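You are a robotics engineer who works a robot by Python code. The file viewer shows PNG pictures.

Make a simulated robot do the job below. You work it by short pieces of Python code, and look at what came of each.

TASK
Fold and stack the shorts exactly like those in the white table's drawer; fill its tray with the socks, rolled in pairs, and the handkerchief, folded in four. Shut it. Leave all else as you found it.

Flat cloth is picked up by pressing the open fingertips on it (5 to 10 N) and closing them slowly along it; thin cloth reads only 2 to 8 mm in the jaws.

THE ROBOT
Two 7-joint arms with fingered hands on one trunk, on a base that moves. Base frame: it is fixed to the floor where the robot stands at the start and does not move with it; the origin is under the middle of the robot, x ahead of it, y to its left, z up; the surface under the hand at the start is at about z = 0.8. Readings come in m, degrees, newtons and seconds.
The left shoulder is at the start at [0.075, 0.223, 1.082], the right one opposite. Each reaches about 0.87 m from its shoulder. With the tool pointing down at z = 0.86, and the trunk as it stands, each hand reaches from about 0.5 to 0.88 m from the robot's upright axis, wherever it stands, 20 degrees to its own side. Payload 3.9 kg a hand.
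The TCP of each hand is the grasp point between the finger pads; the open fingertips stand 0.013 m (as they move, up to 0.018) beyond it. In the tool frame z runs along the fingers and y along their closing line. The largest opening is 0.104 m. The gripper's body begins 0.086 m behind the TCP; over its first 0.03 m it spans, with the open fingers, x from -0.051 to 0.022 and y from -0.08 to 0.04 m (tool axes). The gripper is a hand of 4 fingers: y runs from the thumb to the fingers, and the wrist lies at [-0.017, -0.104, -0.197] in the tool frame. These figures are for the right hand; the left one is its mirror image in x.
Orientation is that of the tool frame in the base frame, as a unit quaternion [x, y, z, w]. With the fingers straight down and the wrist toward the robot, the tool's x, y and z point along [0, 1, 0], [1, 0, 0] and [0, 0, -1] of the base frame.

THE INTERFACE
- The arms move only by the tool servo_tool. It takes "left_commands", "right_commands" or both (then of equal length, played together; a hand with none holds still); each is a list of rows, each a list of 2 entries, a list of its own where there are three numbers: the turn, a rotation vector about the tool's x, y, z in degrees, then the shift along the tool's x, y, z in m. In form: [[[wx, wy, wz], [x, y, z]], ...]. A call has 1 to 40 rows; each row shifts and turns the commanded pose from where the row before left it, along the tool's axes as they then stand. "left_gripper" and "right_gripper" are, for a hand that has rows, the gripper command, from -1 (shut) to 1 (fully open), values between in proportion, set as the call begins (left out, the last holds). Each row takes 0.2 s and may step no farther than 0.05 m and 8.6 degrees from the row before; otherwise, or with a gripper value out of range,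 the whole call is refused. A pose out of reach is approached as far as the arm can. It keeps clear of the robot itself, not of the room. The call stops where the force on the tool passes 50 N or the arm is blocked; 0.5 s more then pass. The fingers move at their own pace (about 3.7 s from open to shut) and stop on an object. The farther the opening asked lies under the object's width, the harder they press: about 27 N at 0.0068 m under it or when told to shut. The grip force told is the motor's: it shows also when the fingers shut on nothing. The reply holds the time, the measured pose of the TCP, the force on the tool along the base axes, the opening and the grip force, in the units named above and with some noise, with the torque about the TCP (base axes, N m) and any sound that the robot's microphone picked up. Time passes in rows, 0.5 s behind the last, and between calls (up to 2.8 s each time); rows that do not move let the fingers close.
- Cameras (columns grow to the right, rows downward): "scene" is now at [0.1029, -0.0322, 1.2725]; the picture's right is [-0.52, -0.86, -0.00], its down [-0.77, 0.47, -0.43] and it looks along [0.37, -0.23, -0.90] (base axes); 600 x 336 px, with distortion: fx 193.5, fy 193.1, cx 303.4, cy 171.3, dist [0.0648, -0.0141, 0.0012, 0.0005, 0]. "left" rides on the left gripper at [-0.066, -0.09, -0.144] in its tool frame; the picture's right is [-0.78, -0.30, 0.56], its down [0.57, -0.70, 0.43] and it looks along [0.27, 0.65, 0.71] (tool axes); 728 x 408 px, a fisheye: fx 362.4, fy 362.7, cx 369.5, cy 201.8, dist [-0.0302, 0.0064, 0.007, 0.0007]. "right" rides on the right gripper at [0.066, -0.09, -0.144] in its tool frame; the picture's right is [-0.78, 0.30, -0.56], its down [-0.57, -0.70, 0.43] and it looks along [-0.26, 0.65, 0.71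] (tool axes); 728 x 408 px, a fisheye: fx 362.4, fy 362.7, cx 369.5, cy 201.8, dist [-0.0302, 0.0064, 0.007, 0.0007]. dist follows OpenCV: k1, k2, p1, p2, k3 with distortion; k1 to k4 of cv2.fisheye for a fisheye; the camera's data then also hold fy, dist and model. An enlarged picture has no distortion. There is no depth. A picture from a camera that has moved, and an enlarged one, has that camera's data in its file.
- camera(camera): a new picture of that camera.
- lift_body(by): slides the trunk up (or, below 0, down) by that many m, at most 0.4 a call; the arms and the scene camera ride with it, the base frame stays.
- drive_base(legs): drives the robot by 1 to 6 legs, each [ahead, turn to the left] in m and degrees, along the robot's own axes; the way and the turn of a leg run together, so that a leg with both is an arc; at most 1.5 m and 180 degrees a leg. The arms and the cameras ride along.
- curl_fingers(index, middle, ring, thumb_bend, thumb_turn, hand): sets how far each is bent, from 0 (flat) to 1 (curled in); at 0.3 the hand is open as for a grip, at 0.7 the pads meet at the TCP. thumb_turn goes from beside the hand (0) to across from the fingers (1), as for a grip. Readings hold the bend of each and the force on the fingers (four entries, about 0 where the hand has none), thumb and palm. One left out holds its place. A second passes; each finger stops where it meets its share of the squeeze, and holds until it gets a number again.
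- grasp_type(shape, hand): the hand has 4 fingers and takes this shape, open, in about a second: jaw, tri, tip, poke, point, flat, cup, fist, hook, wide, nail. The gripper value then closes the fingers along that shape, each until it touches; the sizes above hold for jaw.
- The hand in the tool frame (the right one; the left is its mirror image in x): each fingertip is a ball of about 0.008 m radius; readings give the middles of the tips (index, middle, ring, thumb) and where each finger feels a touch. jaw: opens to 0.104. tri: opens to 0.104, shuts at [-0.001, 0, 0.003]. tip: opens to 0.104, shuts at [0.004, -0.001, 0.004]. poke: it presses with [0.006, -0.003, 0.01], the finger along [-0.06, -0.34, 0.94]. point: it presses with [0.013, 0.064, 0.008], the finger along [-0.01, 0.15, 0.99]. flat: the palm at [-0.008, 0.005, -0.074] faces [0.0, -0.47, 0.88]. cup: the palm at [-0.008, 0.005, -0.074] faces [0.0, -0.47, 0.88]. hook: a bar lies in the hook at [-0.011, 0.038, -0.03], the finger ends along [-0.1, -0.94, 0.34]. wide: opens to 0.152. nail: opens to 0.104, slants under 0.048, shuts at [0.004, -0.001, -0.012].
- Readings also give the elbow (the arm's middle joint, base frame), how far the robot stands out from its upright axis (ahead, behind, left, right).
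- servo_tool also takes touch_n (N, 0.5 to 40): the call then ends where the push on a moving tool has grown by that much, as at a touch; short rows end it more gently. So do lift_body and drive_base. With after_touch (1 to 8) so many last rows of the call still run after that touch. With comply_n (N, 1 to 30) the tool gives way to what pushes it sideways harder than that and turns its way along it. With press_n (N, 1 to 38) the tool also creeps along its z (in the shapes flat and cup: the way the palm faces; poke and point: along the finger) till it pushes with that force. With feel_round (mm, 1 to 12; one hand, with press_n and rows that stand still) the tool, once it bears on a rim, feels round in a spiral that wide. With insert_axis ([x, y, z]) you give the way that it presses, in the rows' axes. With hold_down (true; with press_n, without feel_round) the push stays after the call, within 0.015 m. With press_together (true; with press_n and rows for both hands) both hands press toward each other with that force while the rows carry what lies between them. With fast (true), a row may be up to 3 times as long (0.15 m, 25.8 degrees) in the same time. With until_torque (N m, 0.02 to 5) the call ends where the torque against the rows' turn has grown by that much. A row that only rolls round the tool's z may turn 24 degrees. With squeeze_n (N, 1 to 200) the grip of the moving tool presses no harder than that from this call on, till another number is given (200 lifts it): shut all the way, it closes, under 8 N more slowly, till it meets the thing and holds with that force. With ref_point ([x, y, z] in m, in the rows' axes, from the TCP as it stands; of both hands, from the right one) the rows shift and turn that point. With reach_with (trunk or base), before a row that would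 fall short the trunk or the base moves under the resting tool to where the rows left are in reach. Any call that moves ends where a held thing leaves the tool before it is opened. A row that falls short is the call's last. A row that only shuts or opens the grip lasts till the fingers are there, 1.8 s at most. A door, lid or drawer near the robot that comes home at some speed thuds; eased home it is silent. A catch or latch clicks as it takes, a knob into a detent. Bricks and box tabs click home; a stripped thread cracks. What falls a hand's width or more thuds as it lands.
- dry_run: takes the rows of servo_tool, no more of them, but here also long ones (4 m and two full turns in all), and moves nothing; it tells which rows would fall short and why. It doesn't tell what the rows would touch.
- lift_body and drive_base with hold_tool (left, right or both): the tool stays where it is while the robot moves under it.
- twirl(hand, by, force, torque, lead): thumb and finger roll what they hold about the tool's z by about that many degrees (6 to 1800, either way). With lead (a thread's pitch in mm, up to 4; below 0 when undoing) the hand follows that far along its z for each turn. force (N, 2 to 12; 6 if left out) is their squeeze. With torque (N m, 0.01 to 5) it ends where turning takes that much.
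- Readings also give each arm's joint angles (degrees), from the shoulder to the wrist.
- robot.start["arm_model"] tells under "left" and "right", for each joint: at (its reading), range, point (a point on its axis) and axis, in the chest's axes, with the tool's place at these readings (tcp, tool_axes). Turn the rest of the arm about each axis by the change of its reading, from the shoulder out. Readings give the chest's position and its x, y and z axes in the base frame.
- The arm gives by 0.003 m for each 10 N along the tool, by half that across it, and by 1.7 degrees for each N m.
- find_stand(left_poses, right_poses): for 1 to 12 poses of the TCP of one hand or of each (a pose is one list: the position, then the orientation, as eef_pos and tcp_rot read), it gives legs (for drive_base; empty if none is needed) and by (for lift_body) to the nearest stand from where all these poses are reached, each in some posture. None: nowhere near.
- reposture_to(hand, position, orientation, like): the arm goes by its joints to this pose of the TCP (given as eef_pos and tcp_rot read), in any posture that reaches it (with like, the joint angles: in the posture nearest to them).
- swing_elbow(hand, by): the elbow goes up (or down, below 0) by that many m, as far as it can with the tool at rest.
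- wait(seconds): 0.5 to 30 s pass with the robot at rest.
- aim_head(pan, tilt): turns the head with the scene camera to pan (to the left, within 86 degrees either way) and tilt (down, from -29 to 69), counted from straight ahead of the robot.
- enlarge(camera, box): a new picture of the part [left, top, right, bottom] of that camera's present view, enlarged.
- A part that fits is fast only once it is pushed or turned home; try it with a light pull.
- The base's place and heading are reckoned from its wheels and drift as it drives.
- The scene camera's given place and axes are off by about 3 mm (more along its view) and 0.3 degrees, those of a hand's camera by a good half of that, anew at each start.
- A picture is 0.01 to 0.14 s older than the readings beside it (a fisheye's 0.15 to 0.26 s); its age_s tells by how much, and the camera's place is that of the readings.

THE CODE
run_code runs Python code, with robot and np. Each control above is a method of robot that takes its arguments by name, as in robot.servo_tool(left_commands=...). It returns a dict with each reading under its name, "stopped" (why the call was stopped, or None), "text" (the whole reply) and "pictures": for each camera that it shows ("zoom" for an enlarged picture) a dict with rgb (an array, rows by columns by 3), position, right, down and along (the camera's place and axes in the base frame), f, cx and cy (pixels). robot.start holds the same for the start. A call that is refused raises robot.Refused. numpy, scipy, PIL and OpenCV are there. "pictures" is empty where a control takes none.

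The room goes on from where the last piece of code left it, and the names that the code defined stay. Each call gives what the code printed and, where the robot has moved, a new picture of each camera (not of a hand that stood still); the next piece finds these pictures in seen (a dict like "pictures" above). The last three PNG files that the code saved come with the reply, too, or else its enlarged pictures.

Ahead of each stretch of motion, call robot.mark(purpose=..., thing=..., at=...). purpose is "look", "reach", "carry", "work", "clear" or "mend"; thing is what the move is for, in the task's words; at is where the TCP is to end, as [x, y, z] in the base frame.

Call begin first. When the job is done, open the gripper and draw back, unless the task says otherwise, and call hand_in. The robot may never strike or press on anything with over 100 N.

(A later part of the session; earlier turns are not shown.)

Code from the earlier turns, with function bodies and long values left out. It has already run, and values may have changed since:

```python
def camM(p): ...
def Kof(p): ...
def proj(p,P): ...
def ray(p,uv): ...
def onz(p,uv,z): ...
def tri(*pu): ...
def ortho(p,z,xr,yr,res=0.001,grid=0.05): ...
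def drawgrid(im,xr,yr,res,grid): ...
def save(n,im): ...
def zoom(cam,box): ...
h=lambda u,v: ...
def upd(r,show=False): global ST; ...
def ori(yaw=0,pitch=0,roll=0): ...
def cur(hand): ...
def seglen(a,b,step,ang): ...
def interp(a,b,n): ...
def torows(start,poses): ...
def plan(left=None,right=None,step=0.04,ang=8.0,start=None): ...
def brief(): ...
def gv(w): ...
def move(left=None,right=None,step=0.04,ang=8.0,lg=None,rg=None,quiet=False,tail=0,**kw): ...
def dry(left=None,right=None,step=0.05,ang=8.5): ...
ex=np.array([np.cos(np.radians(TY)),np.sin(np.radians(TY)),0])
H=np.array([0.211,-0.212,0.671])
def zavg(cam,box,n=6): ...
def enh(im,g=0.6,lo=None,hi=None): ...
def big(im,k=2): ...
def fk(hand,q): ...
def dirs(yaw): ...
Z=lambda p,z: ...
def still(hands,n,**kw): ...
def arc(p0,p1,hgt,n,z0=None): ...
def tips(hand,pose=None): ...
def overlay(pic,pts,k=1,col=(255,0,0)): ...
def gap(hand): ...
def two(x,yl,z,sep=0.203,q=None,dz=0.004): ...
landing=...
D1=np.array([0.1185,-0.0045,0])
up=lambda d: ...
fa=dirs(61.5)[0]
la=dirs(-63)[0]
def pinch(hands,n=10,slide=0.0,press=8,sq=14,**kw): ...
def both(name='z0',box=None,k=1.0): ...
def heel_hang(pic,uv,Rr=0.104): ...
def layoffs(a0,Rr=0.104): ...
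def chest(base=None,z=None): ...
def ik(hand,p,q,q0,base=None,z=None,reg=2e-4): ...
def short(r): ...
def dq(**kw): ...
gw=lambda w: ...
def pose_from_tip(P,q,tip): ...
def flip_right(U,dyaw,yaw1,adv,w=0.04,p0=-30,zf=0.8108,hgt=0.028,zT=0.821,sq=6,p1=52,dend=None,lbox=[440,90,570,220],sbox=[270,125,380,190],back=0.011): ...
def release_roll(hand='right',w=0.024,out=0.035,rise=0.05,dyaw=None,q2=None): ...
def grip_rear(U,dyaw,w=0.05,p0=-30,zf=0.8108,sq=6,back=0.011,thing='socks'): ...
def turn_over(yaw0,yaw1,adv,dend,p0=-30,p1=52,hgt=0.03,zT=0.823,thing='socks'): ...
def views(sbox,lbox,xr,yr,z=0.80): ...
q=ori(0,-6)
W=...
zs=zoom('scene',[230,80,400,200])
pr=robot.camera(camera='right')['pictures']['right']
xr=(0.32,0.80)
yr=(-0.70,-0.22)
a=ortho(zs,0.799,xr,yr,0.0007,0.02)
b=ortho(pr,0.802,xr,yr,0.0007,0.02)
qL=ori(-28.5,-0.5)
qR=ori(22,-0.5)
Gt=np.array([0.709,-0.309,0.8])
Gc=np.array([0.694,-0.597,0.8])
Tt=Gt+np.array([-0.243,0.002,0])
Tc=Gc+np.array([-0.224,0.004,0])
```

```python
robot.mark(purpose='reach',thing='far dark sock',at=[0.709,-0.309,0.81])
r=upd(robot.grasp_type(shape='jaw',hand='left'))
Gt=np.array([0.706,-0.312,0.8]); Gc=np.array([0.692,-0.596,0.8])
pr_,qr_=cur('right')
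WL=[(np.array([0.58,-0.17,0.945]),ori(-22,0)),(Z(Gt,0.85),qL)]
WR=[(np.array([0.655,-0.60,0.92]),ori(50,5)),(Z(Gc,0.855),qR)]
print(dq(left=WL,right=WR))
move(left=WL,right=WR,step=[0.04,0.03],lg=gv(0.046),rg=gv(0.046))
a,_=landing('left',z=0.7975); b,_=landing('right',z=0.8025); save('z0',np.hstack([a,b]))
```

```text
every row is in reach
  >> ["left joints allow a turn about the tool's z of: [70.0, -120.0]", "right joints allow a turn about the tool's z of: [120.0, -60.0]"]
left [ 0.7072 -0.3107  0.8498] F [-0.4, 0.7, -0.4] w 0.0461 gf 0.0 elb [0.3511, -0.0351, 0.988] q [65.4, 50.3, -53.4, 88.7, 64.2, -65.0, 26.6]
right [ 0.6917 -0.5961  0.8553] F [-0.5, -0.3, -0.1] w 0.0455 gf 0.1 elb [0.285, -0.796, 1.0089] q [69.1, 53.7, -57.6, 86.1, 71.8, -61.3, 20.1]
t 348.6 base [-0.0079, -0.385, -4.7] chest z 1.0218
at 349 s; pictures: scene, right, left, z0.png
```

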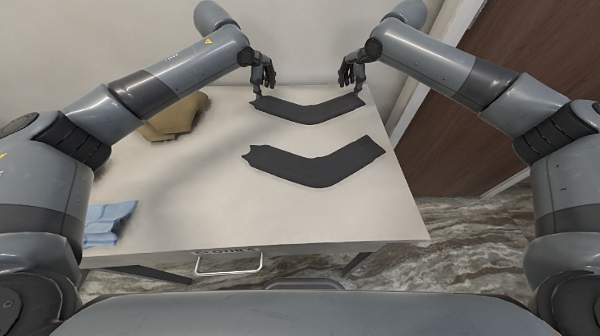

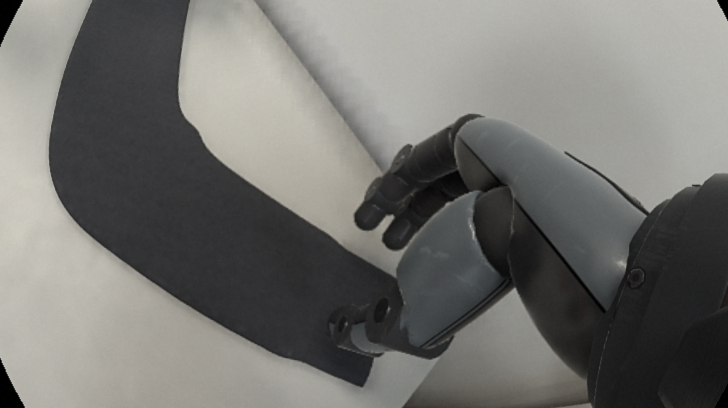

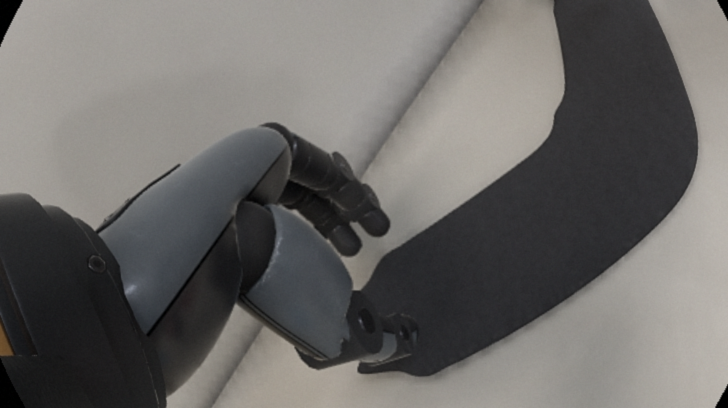

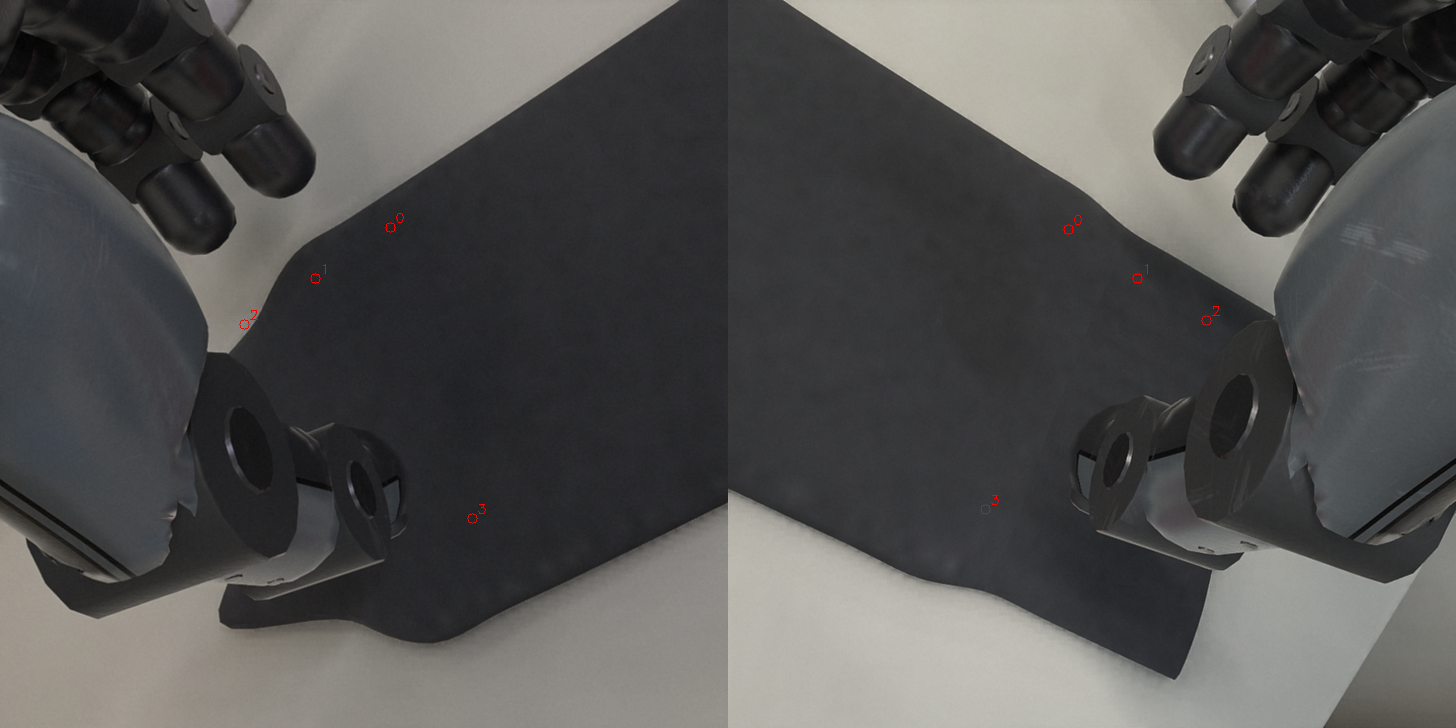

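```python
Gt=Gt-0.002*dirs(-28.5)[0]; Gc=Gc-0.001*dirs(22)[0]
move(left=[(Z(Gt,0.822),qL),(Z(Gt,0.8115),qL)],right=[(Z(Gc,0.8265),qR),(Z(Gc,0.816),qR)],step=[0.02,0.008],quiet=True)
still(['left','right'],4,press_n=7)
pinch(['left','right'],n=9,press=7,sq=12)
```

```text
>> ["left joints allow a turn about the tool's z of: [70.0, -120.0]", "right joints allow a turn about the tool's z of: [120.0, -60.0]"]
  >> ['left_mean force: [0.21, 0.81, 4.77]', 'right_mean force: [0.18, -0.42, 4.92]']
left [ 0.7036 -0.3117  0.8113] F [-0.6, -0.2, 7.1] w 0.0 gf 11.6 elb [0.3462, -0.0318, 0.9721] q [62.3, 49.9, -55.7, 89.1, 61.2, -60.8, 27.9]
right [ 0.6907 -0.5957  0.8146] F [-1.0, 0.9, 7.4] w 0.0 gf 11.4 elb [0.2821, -0.7972, 0.9938] q [66.2, 53.1, -60.1, 85.8, 69.8, -56.4, 20.8]
t 355.3 base [-0.0079, -0.385, -4.7] chest z 1.0212
gap [array([0.016 , 0.0147]), array([0.0174, 0.0195])]
at 355 s; pictures: scene, right, left
```

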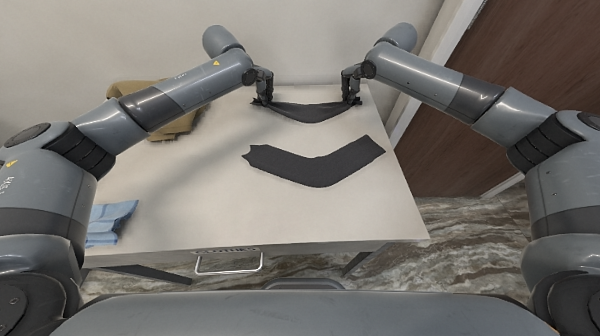

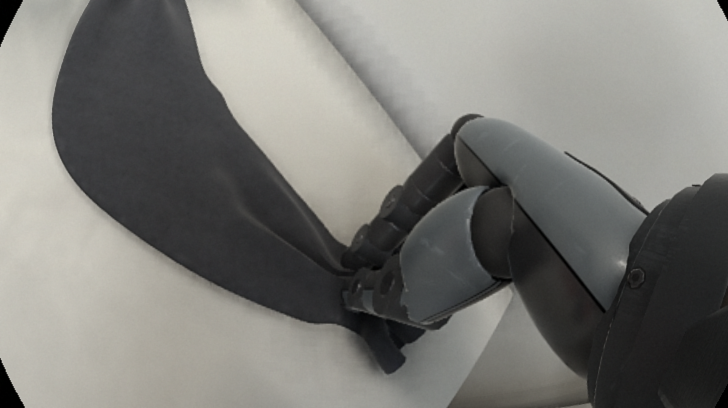

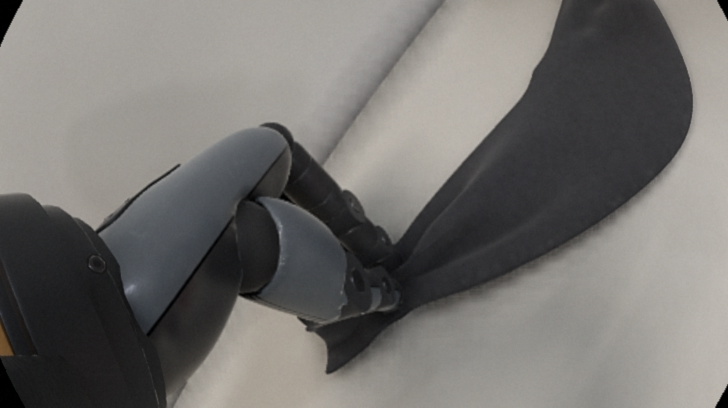

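```python
robot.mark(purpose='carry',thing='far dark sock',at=[0.463,-0.31,0.815])
r=upd(robot.lift_body(by=0.11)); brief(); print(gap('left'),gap('right'))
zs=zoom('scene',[230,70,400,200]); save('z1',big(enh(zs['rgb'],0.8)))
```

```text
left [ 0.705  -0.3106  0.9142] F [-0.3, 0.3, -0.4] w 0.0 gf 12.0 elb [0.3449, -0.0312, 1.0801] q [62.2, 50.0, -56.0, 89.1, 61.2, -60.6, 27.9]
right [ 0.6918 -0.5961  0.9181] F [-0.1, 0.2, -0.1] w 0.0 gf 12.3 elb [0.282, -0.797, 1.1021] q [66.3, 53.2, -60.6, 85.9, 69.9, -56.1, 21.0]
t 357.2 base [-0.0079, -0.385, -4.7] chest z 1.1294
[0.016  0.0147] [0.0174 0.0195]
at 357 s; pictures: scene, right, left, z1.png
```

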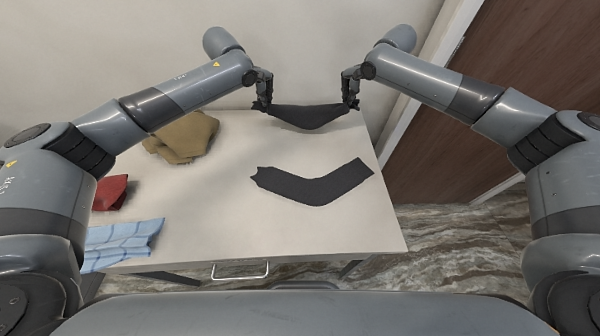

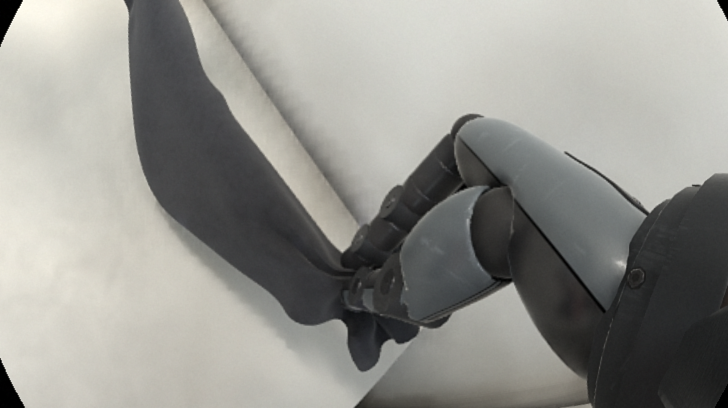

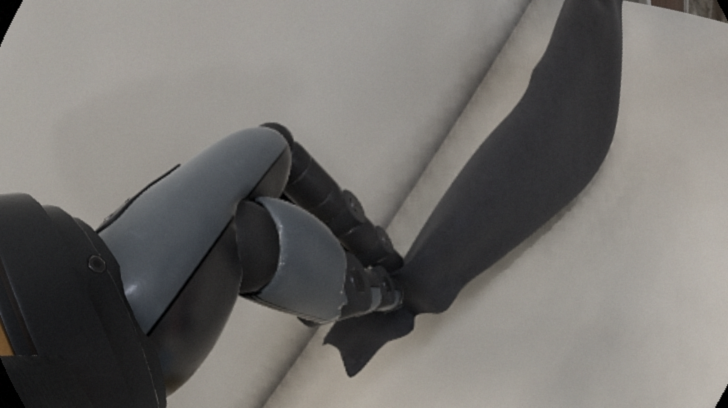

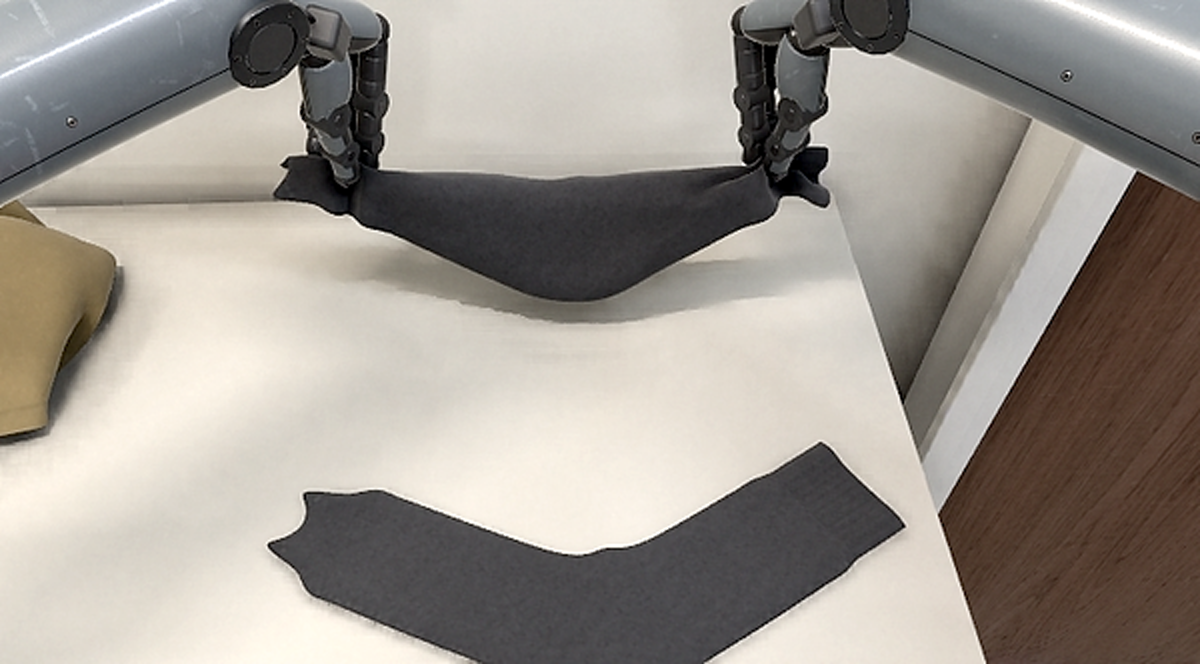

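```python
Ph,off=heel_hang(zs,h(578,301),Rr=0.109); print(Ph,off)
pl,_=cur('left'); pr_,_=cur('right')
pL=seen['left']; pR=seen['right']
print(tri((pL,(606,163)),(pR,(158,203))))
print(tri((pL,(606,163)),(zs,h(578,301))))
```

```text
[ 0.6805 -0.4674  0.8008] [-0.0179 -0.0141 -0.1074]
(array([ 0.6569, -0.4706,  0.7973]), [0.003, 0.003])
(array([ 0.65  , -0.4599,  0.8251]), [0.0049, 0.0049])
at 357 s; pictures: none, as the robot has not moved
```

```python
pl,ql=cur('left'); pr_,qr=cur('right')
move(left=[(pl+np.array([-0.02,0,0.018]),ql)],right=[(pr_+np.array([-0.02,0,0.018]),qr)],step=0.02,quiet=True)
r=upd(robot.drive_base(legs=[[-0.12,0]])); brief()
Tt=np.array([0.462,-0.311,0.8155]); Tc=np.array([0.467,-0.592,0.8195]); qR2=ori(26,-0.5)
offs=[(-0.088,0.118),(-0.088,0.098),(-0.075,0.078),(-0.052,0.053),(-0.025,0.025),(-0.004,0.004),(0,0)]
WL=[(Tt+np.array([a,0,b]),qL) for a,b in offs]; WR=[(Tc+np.array([a,0,b]),qR2) for a,b in offs]
t=dq(left=WL,right=WR); print(t)
if 'every row is in reach' in t:
    move(left=WL[:1],right=WR[:1],step=0.03,tail=1)
    zs=zoom('scene',[230,110,400,240]); save('z1',big(enh(zs['rgb'],0.8)))
```

```text
>> ["left joints allow a turn about the tool's z of: [80.0, -130.0]", "right joints allow a turn about the tool's z of: [130.0, -70.0]"]
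left [ 0.5642 -0.3011  0.9338] F [-0.4, -0.1, -0.7] w 0.0 gf 12.3 elb [0.22, -0.0079, 1.0859] q [61.5, 53.2, -54.4, 95.4, 61.3, -63.3, 30.8]
right [ 0.5509 -0.5864  0.9378] F [0.0, 0.0, -0.1] w 0.0 gf 12.1 elb [0.15, -0.802, 1.1101] q [65.6, 57.3, -59.1, 92.5, 69.8, -58.1, 23.8]
t 360.2 base [-0.1257, -0.3737, -4.9] chest z 1.1298
every row is in reach
  >> ["left joints allow a turn about the tool's z of: [220.0, -110.0]", "right joints allow a turn about the tool's z of: [130.0, -200.0]"]
left [ 0.3741 -0.3112  0.9335] F [0.1, 0.0, -0.7] w 0.0 gf 12.1 elb [0.147, 0.07, 1.0878] q [46.6, 70.9, -49.8, 138.6, 51.1, -70.7, 55.2]
right [ 0.3794 -0.5924  0.9374] F [-0.6, 0.1, -0.3] w 0.0 gf 11.9 elb [0.025, -0.879, 1.1509] q [50.8, 86.7, -53.2, 133.5, 68.3, -52.4, 36.5]
t 362.5 base [-0.1256, -0.3737, -4.9] chest z 1.1277
at 363 s; pictures: scene, right, left, z1.png
```

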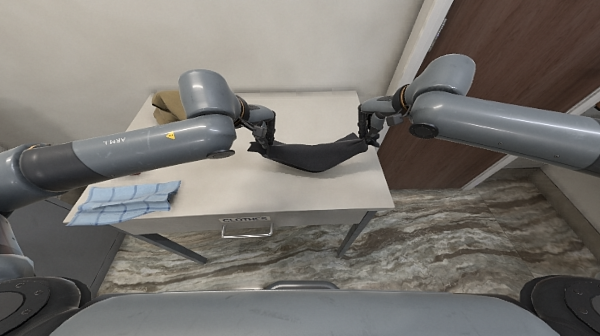

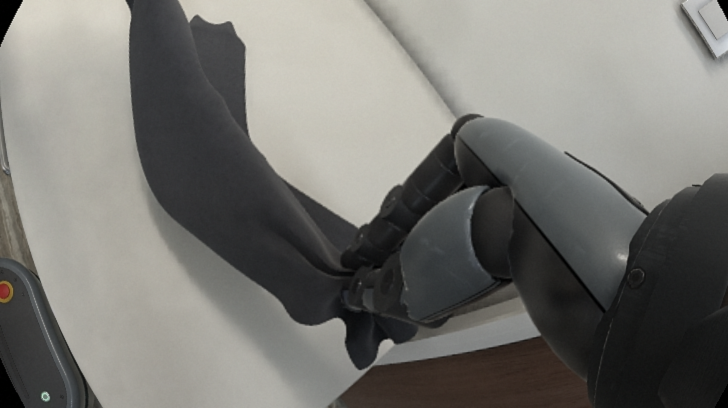

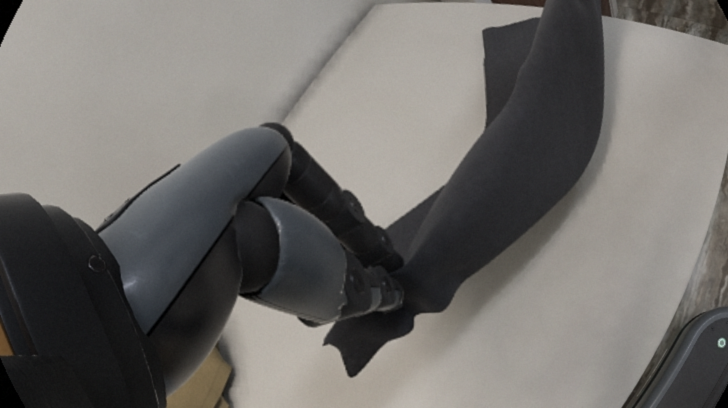

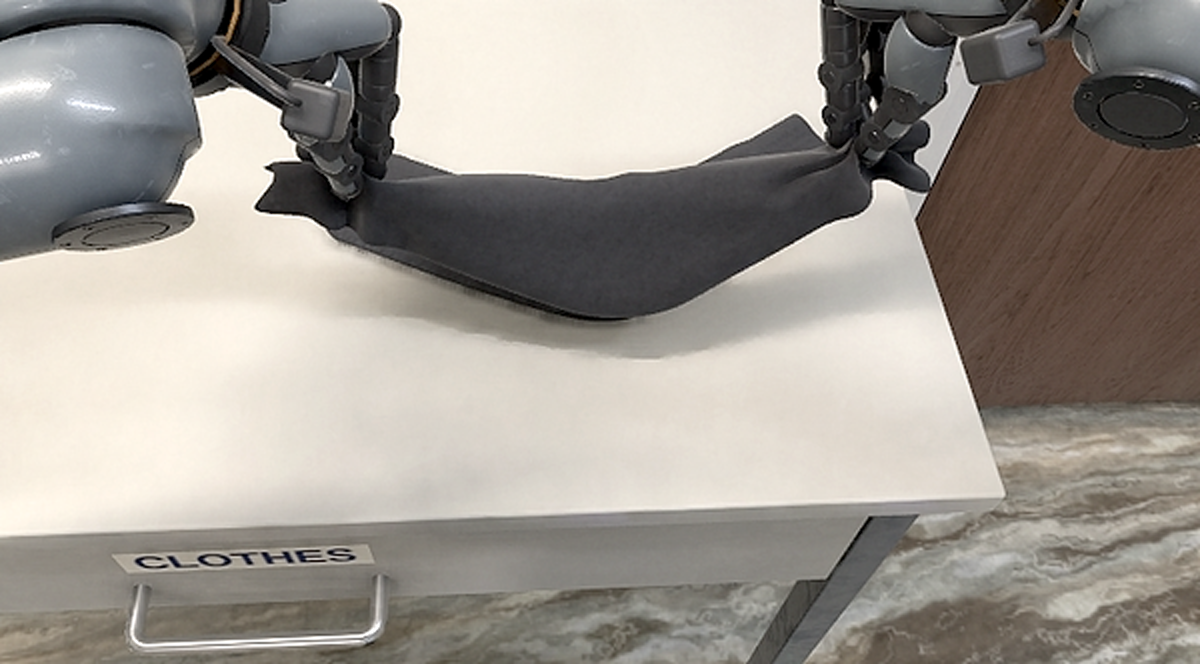

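```python
offs=[(-0.076,0.092),(-0.06,0.067),(-0.04,0.042),(-0.02,0.02),(-0.004,0.006)]
WL=[(Tt+np.array([a,0,b]),qL) for a,b in offs]; WR=[(Tc+np.array([a,0,b]),qR2) for a,b in offs]
move(left=WL,right=WR,step=0.017)
zs=zoom('scene',[230,110,400,200]); save('z1',big(enh(zs['rgb'],0.6)))
save('z0',np.hstack([enh(zoom('left',[340,0,728,388])['rgb'],0.6),enh(zoom('right',[0,0,388,388])['rgb'],0.6)]))
```

```text
>> ["left joints allow a turn about the tool's z of: [200.0, -130.0]", "right joints allow a turn about the tool's z of: [150.0, -180.0]"]
left [ 0.4586 -0.3114  0.8212] F [0.0, 0.0, -0.1] w 0.0 gf 11.7 elb [0.1669, 0.0338, 1.035] q [44.0, 58.3, -59.8, 114.8, 40.7, -57.4, 47.2]
right [ 0.4631 -0.5915  0.8258] F [-0.5, -0.1, -0.3] w 0.0 gf 12.4 elb [0.087, -0.8442, 1.0731] q [48.6, 65.9, -62.1, 109.5, 56.6, -46.8, 30.2]
t 366.0 base [-0.1256, -0.3737, -4.9] chest z 1.1304
at 366 s; pictures: scene, right, left, z1.png, z0.png
```

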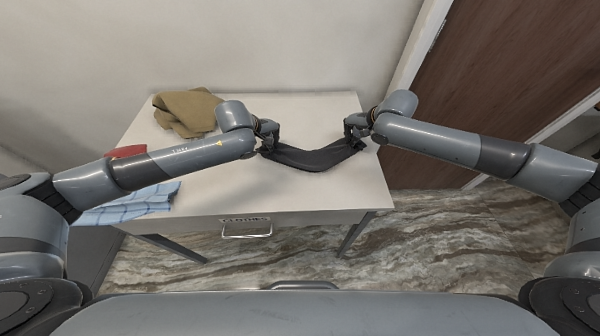

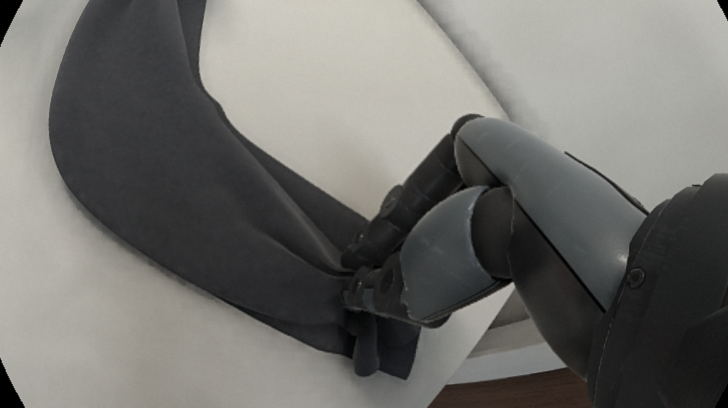

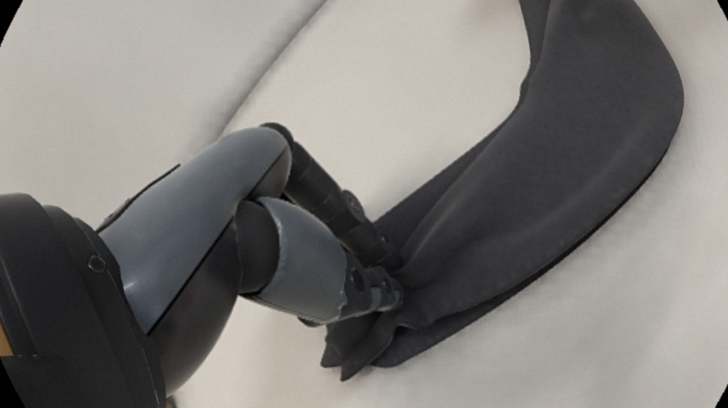

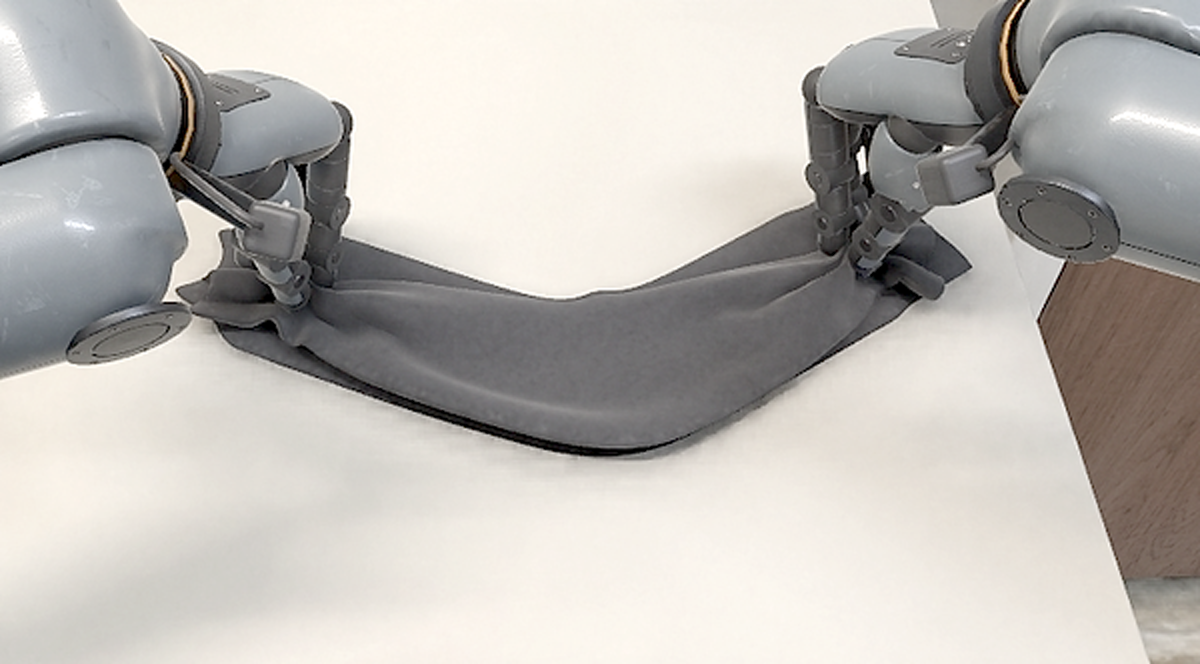

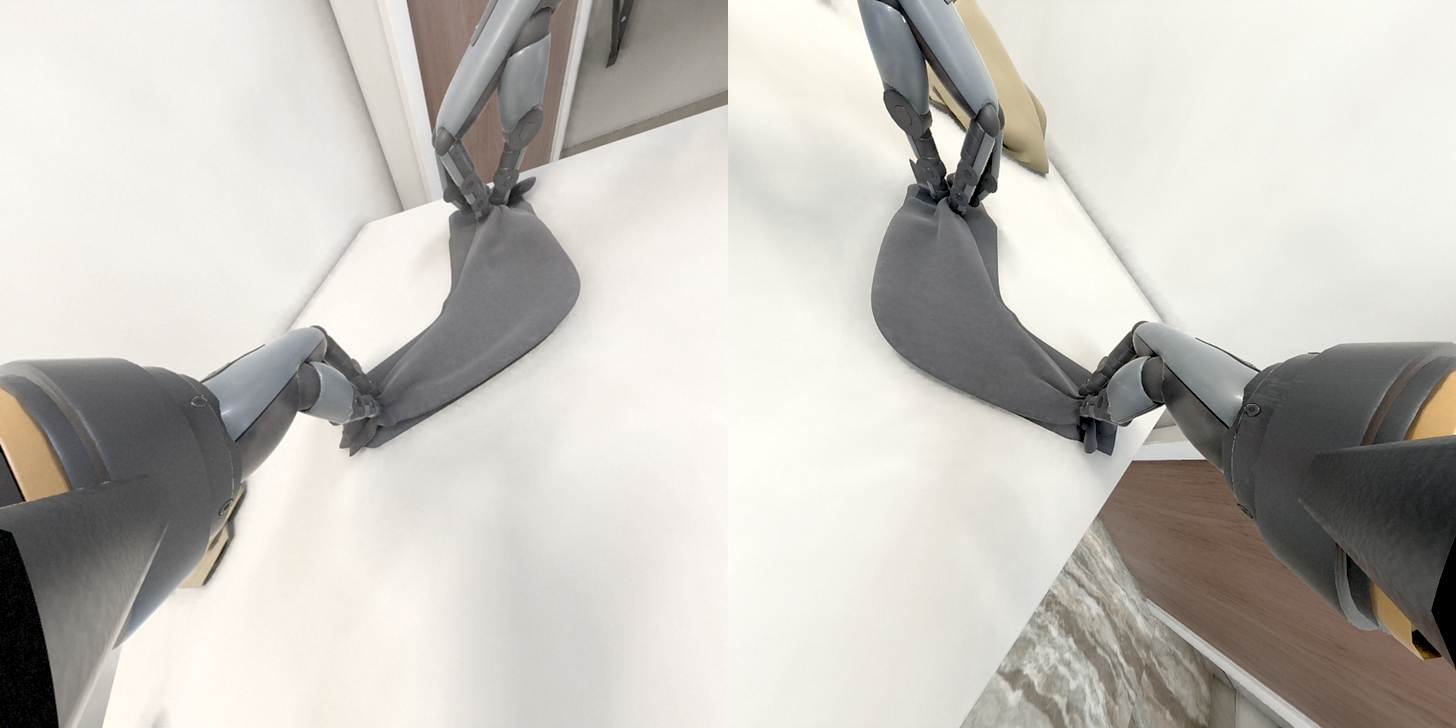

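```python
move(left=[(np.array([0.463,-0.311,0.8135]),qL)],right=[(np.array([0.467,-0.593,0.8175]),qR2)],step=0.005,quiet=True)
robot.mark(purpose='clear',thing='dark socks',at=[0.40,-0.14,0.99])
still(['left','right'],8,left_gripper=gv(0.05),right_gripper=gv(0.05),press_n=1.5); brief()
d=-fa; toe=np.array([0.492,-0.262,0.8]); Pp=toe+0.03*d
qS=ori(-28.5,-0.5)
WL=[(np.array([0.463,-0.311,0.86]),qL),(np.array([0.43,-0.20,0.95]),ori(-45,10)),(np.array([0.40,-0.08,0.99]),ori(-60,20))]
WR=[(np.array([0.467,-0.593,0.865]),qR2),(np.array([0.47,-0.50,0.89]),ori(10,0)),(Z(Pp+0.02*d,0.865),qS)]
t=dq(left=WL,right=WR); print(t)
if 'every row is in reach' in t:
    robot.mark(purpose='reach',thing='dark socks, toes',at=[float(Pp[0]),float(Pp[1]),0.816])
    move(left=WL[:1],right=WR[:1],step=0.02,quiet=True)
    move(left=WL[1:],right=WR[1:],step=0.04,rg=gv(0.042))
    T=tips('right')-0.02*d; T[:,2]=0.805
    zz=zoom('right',[200,150,458,408]); save('z0',enh(overlay(zz,T),0.6))
    zs=zoom('scene',[230,110,400,200]); save('z1',big(enh(zs['rgb'],0.6)))
```

```text
>> ["left joints allow a turn about the tool's z of: [200.0, -130.0]", "right joints allow a turn about the tool's z of: [150.0, -180.0]"]
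  >> ['left_mean force: [-0.43, 0.39, 1.08]', 'right_mean force: [-0.14, -0.23, 0.71]']
left [ 0.463  -0.3112  0.8115] F [-0.5, 0.3, 1.5] w 0.0502 gf 0.0 elb [0.1688, 0.03, 1.03] q [44.0, 57.1, -60.6, 112.9, 39.9, -56.8, 46.6]
right [ 0.4671 -0.5935  0.8152] F [-0.3, 0.0, 1.5] w 0.0499 gf 0.1 elb [0.089, -0.8409, 1.067] q [48.1, 64.7, -62.5, 107.6, 55.9, -45.7, 29.5]
t 369.6 base [-0.1256, -0.3737, -4.9] chest z 1.1302
every row is in reach
  >> ["left joints allow a turn about the tool's z of: [200.0, -130.0]", "right joints allow a turn about the tool's z of: [150.0, -180.0]"]
  >> ["left joints allow a turn about the tool's z of: [150.0, -50.0]", "right joints allow a turn about the tool's z of: [40.0, -150.0]"]
left [ 0.4003 -0.0794  0.991 ] F [-0.3, -0.4, 0.6] w 0.0499 gf 0.1 elb [0.0011, 0.106, 1.2469] q [36.9, 115.3, -42.8, 110.6, 165.4, -44.6, -71.6]
right [ 0.4688 -0.3054  0.8637] F [-0.1, 0.1, -0.3] w 0.0415 gf 0.2 elb [0.215, -0.583, 1.039] q [70.1, 9.3, -71.1, 79.9, 32.9, -98.8, 102.1]
t 373.0 base [-0.1257, -0.3737, -4.9] chest z 1.1296
at 373 s; pictures: scene, right, left, z0.png, z1.png
```

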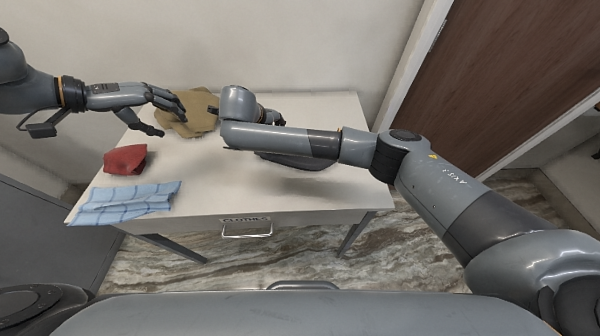

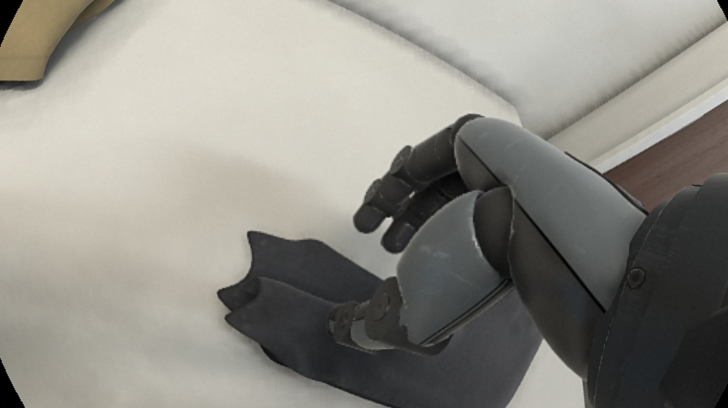

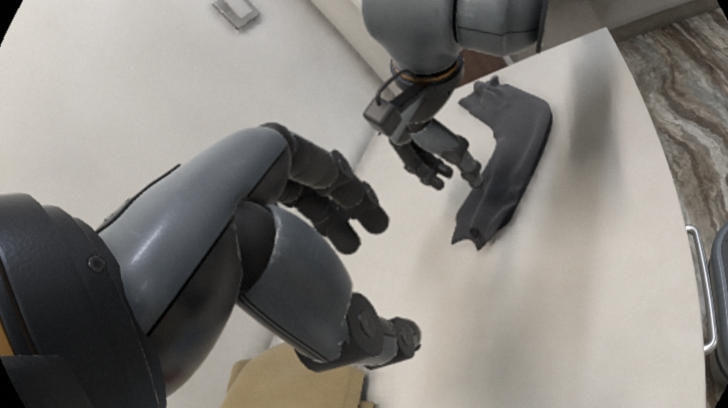

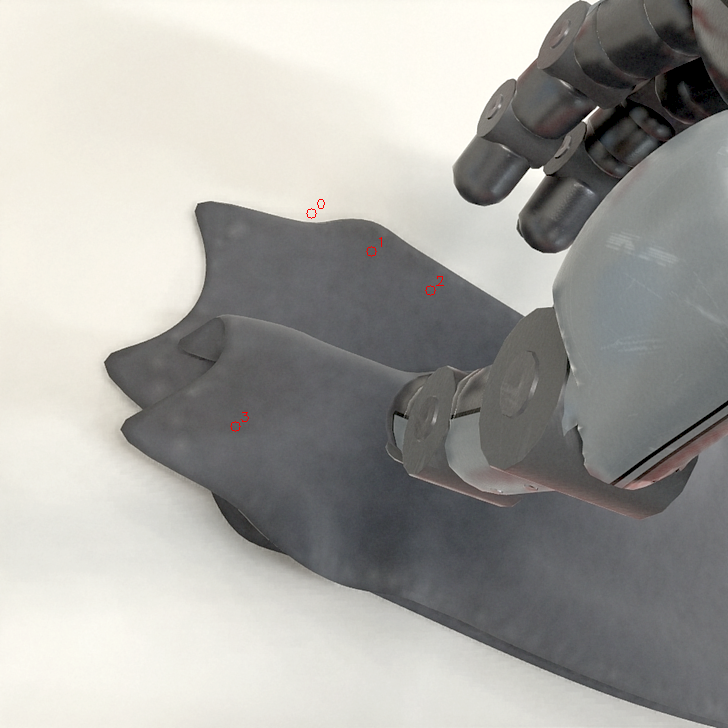

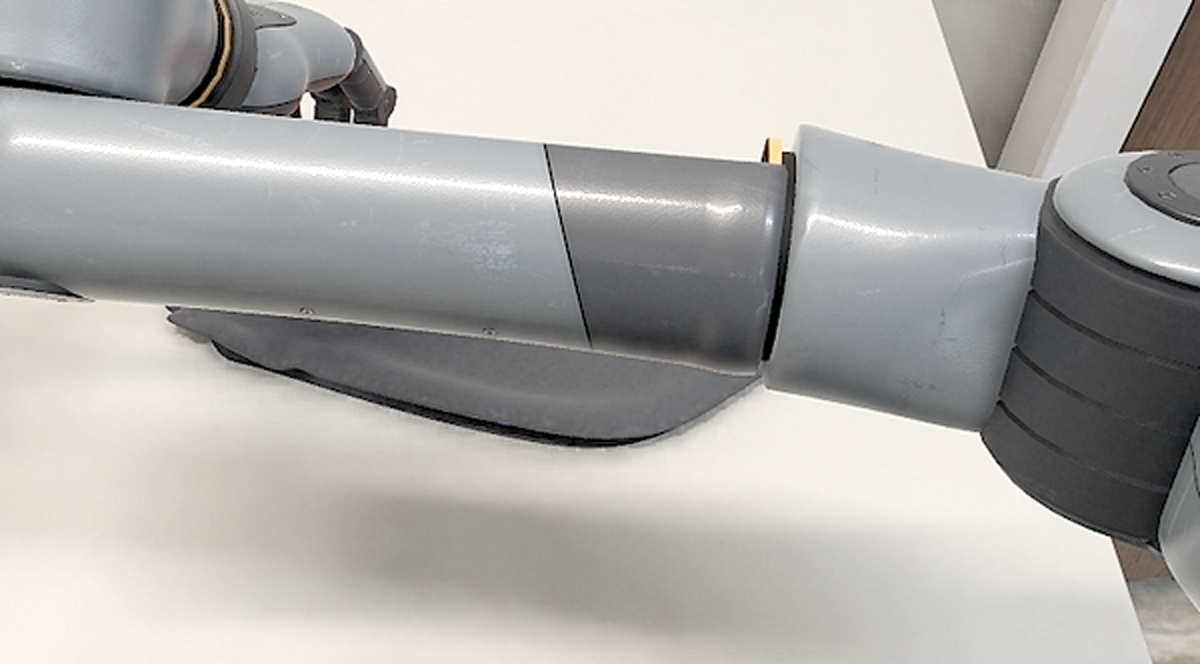

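```python
Pp=toe+0.035*d-0.004*dirs(-28.5)[0]
W=[]
for i in range(1,9):
    t=i/8; s=(1-np.cos(np.pi*t))/2
    W.append((Z(Pp+0.098*s*d+0.003*s*dirs(-28.5)[0],0.817+(0.846-0.817)*t+0.028*np.sin(np.pi*t)),ori(-28.5+6*t,-0.5,60*t)))
t=dq(right=[(Z(Pp,0.817),qS)]+W); print(t)
if 'every row is in reach' in t:
    move(right=[(Z(Pp,0.835),qS),(Z(Pp,0.818),qS)],step=[0.02,0.009],quiet=True)
    still(['right'],4,press_n=6)
    pinch(['right'],n=8,press=6,sq=10)
    i0=enh(zoom('left',[400,110,560,270])['rgb'],0.6)
    robot.mark(purpose='work',thing='dark socks',at=[float(x) for x in W[-1][0]])
    move(right=W,step=0.03,ang=8.5); print(gap('right'))
    save('z0',np.hstack([i0,enh(zoom('left',[400,90,560,250])['rgb'],0.6)]))
    zs=zoom('scene',[240,115,360,185]); save('z1',big(enh(zs['rgb'],0.6)))
```

```text
every row is in reach
  >> ["right joints allow a turn about the tool's z of: [30.0, -140.0]"]
  >> ['left_mean force: [-0.37, -0.32, 0.32]', 'right_mean force: [-0.03, -0.57, 2.95]']
left [ 0.3995 -0.0799  0.9909] F [-0.5, -0.4, 0.3] w 0.0499 gf 0.0 elb [0.0022, 0.1061, 1.2468] q [36.8, 115.3, -42.7, 110.6, 165.2, -44.6, -71.3]
right [ 0.4719 -0.2909  0.8152] F [-0.2, -0.1, 5.9] w 0.0 gf 9.4 elb [0.2061, -0.565, 1.022] q [67.7, 4.9, -74.5, 72.3, 30.3, -92.8, 103.4]
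t 379.2 base [-0.1256, -0.3737, -4.9] chest z 1.1294
gap [array([0.02  , 0.0229])]
  >> ["right joints allow a turn about the tool's z of: [120.0, -350.0]"]
left [ 0.4    -0.0801  0.9906] F [-0.3, -0.1, 0.2] w 0.0499 gf 0.0 elb [0.0022, 0.1061, 1.2468] q [36.9, 115.2, -42.8, 110.6, 165.2, -44.6, -71.3]
right [ 0.4275 -0.3785  0.8417] F [-0.4, -0.9, 1.5] w 0.0 gf 9.9 elb [0.044, -0.7721, 0.9229] q [23.8, 40.6, -59.6, 110.8, -14.7, -37.1, 134.4]
t 381.7 base [-0.1256, -0.3737, -4.9] chest z 1.1295
[0.02   0.0232]
at 382 s; pictures: scene, right, z0.png, z1.png
```

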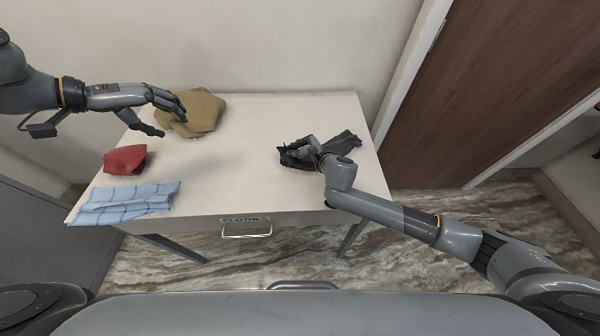

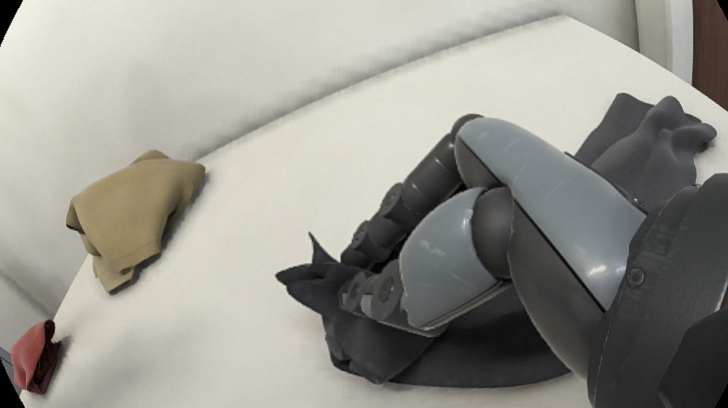

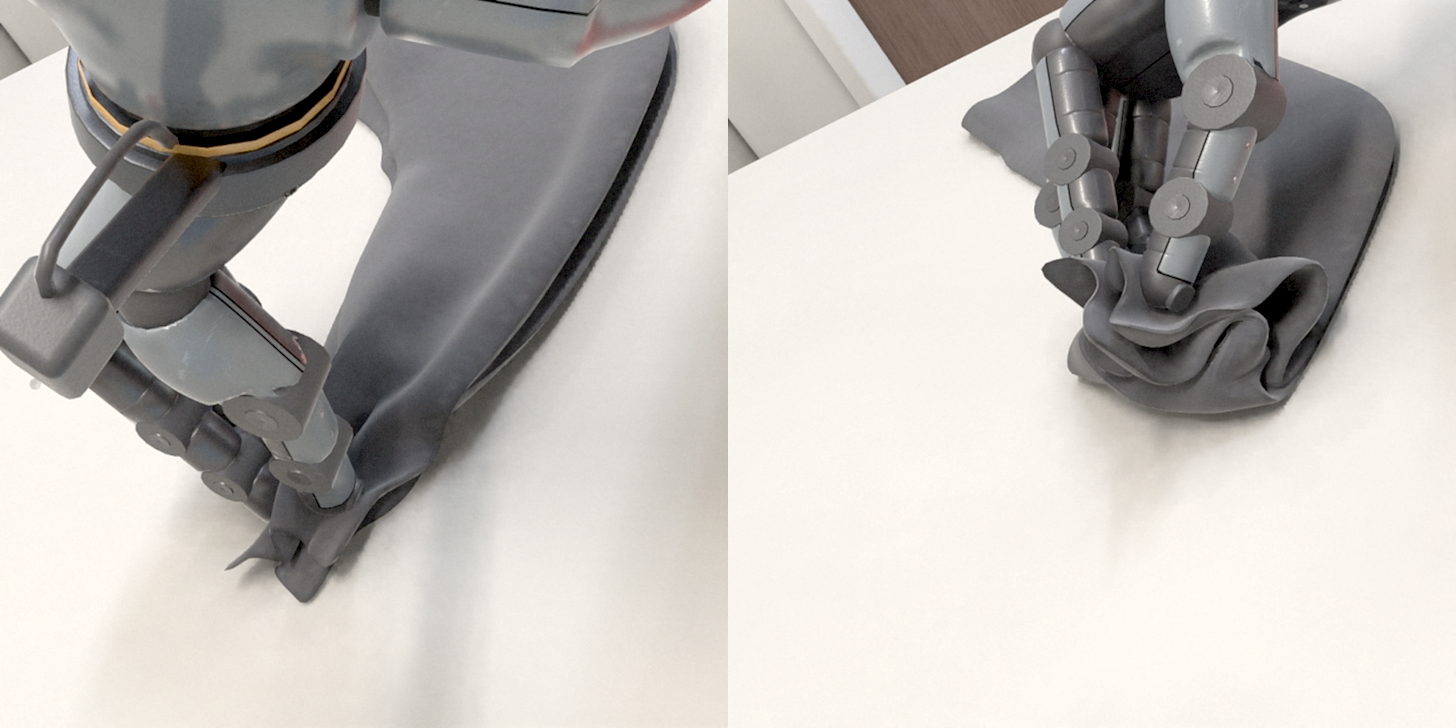

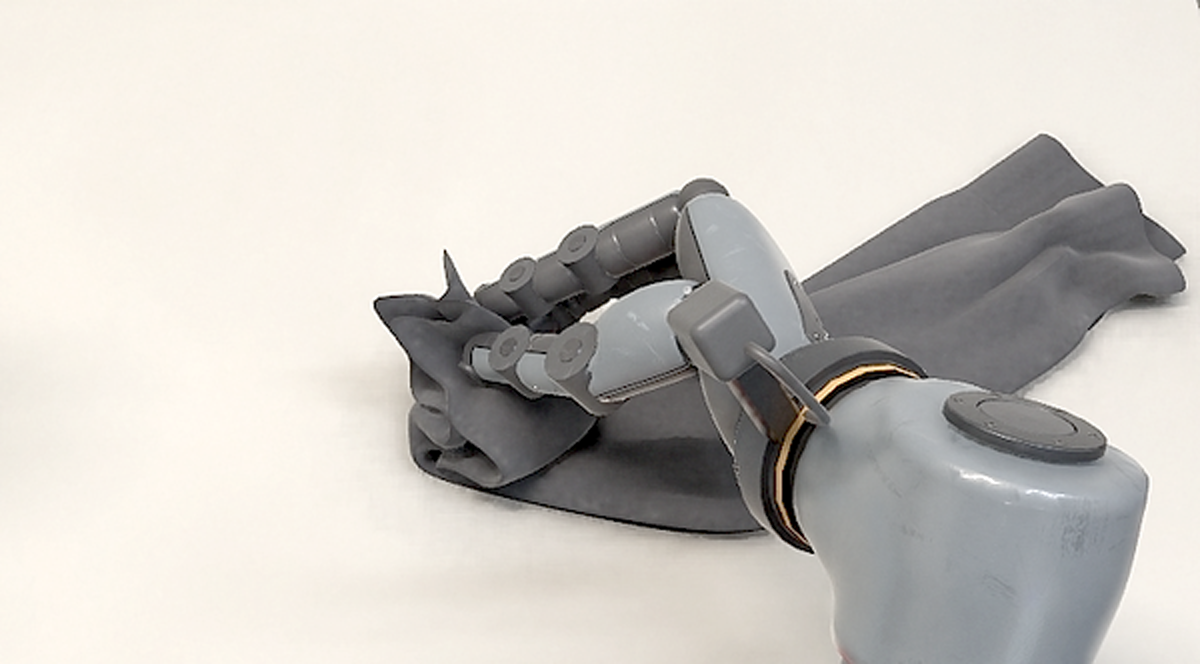

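```python
p,q=cur('right'); q2=ori(-20,-0.5,66)
W=[(p+0.028*d+up(0.003),q2)]
W2=[(p+0.045*d+up(0.003),q2),(p+0.075*d+up(0.008),q2),(p+0.085*d+up(0.06),ori(-10,0,45))]
t=dq(right=W+W2); print(t)
if 'every row is in reach' in t:
    move(right=W,step=0.012,quiet=True)
    i0=enh(zoom('left',[400,90,560,250])['rgb'],0.6)
    robot.mark(purpose='clear',thing='dark socks',at=[float(x) for x in W2[-1][0]])
    still(['right'],2,right_gripper=gv(0.022))
    move(right=W2,step=[0.008,0.012,0.03])
    save('z0',np.hstack([i0,enh(zoom('left',[400,90,560,250])['rgb'],0.6)]))
    zs=zoom('scene',[250,120,370,190]); save('z1',big(enh(zs['rgb'],0.6)))
```

```text
every row is in reach
  >> ["right joints allow a turn about the tool's z of: [120.0, -360.0]"]
  >> ['left_mean force: [-0.33, -0.2, 0.26]', 'right_mean force: [-0.6, -0.22, 0.26]']
  >> ["right joints allow a turn about the tool's z of: [100.0, -360.0]"]
left [ 0.4002 -0.0795  0.9902] F [-0.2, -0.3, 0.4] w 0.0499 gf 0.1 elb [0.0022, 0.1061, 1.2468] q [36.8, 115.2, -42.8, 110.6, 165.1, -44.5, -71.4]
right [ 0.3879 -0.452   0.9015] F [-0.7, -0.5, -0.2] w 0.0226 gf 0.0 elb [0.057, -0.862, 1.0839] q [45.6, 73.0, -70.9, 131.1, 16.2, -34.9, 122.5]
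t 387.7 base [-0.1257, -0.3737, -4.9] chest z 1.1297
at 388 s; pictures: scene, right, z0.png, z1.png
```

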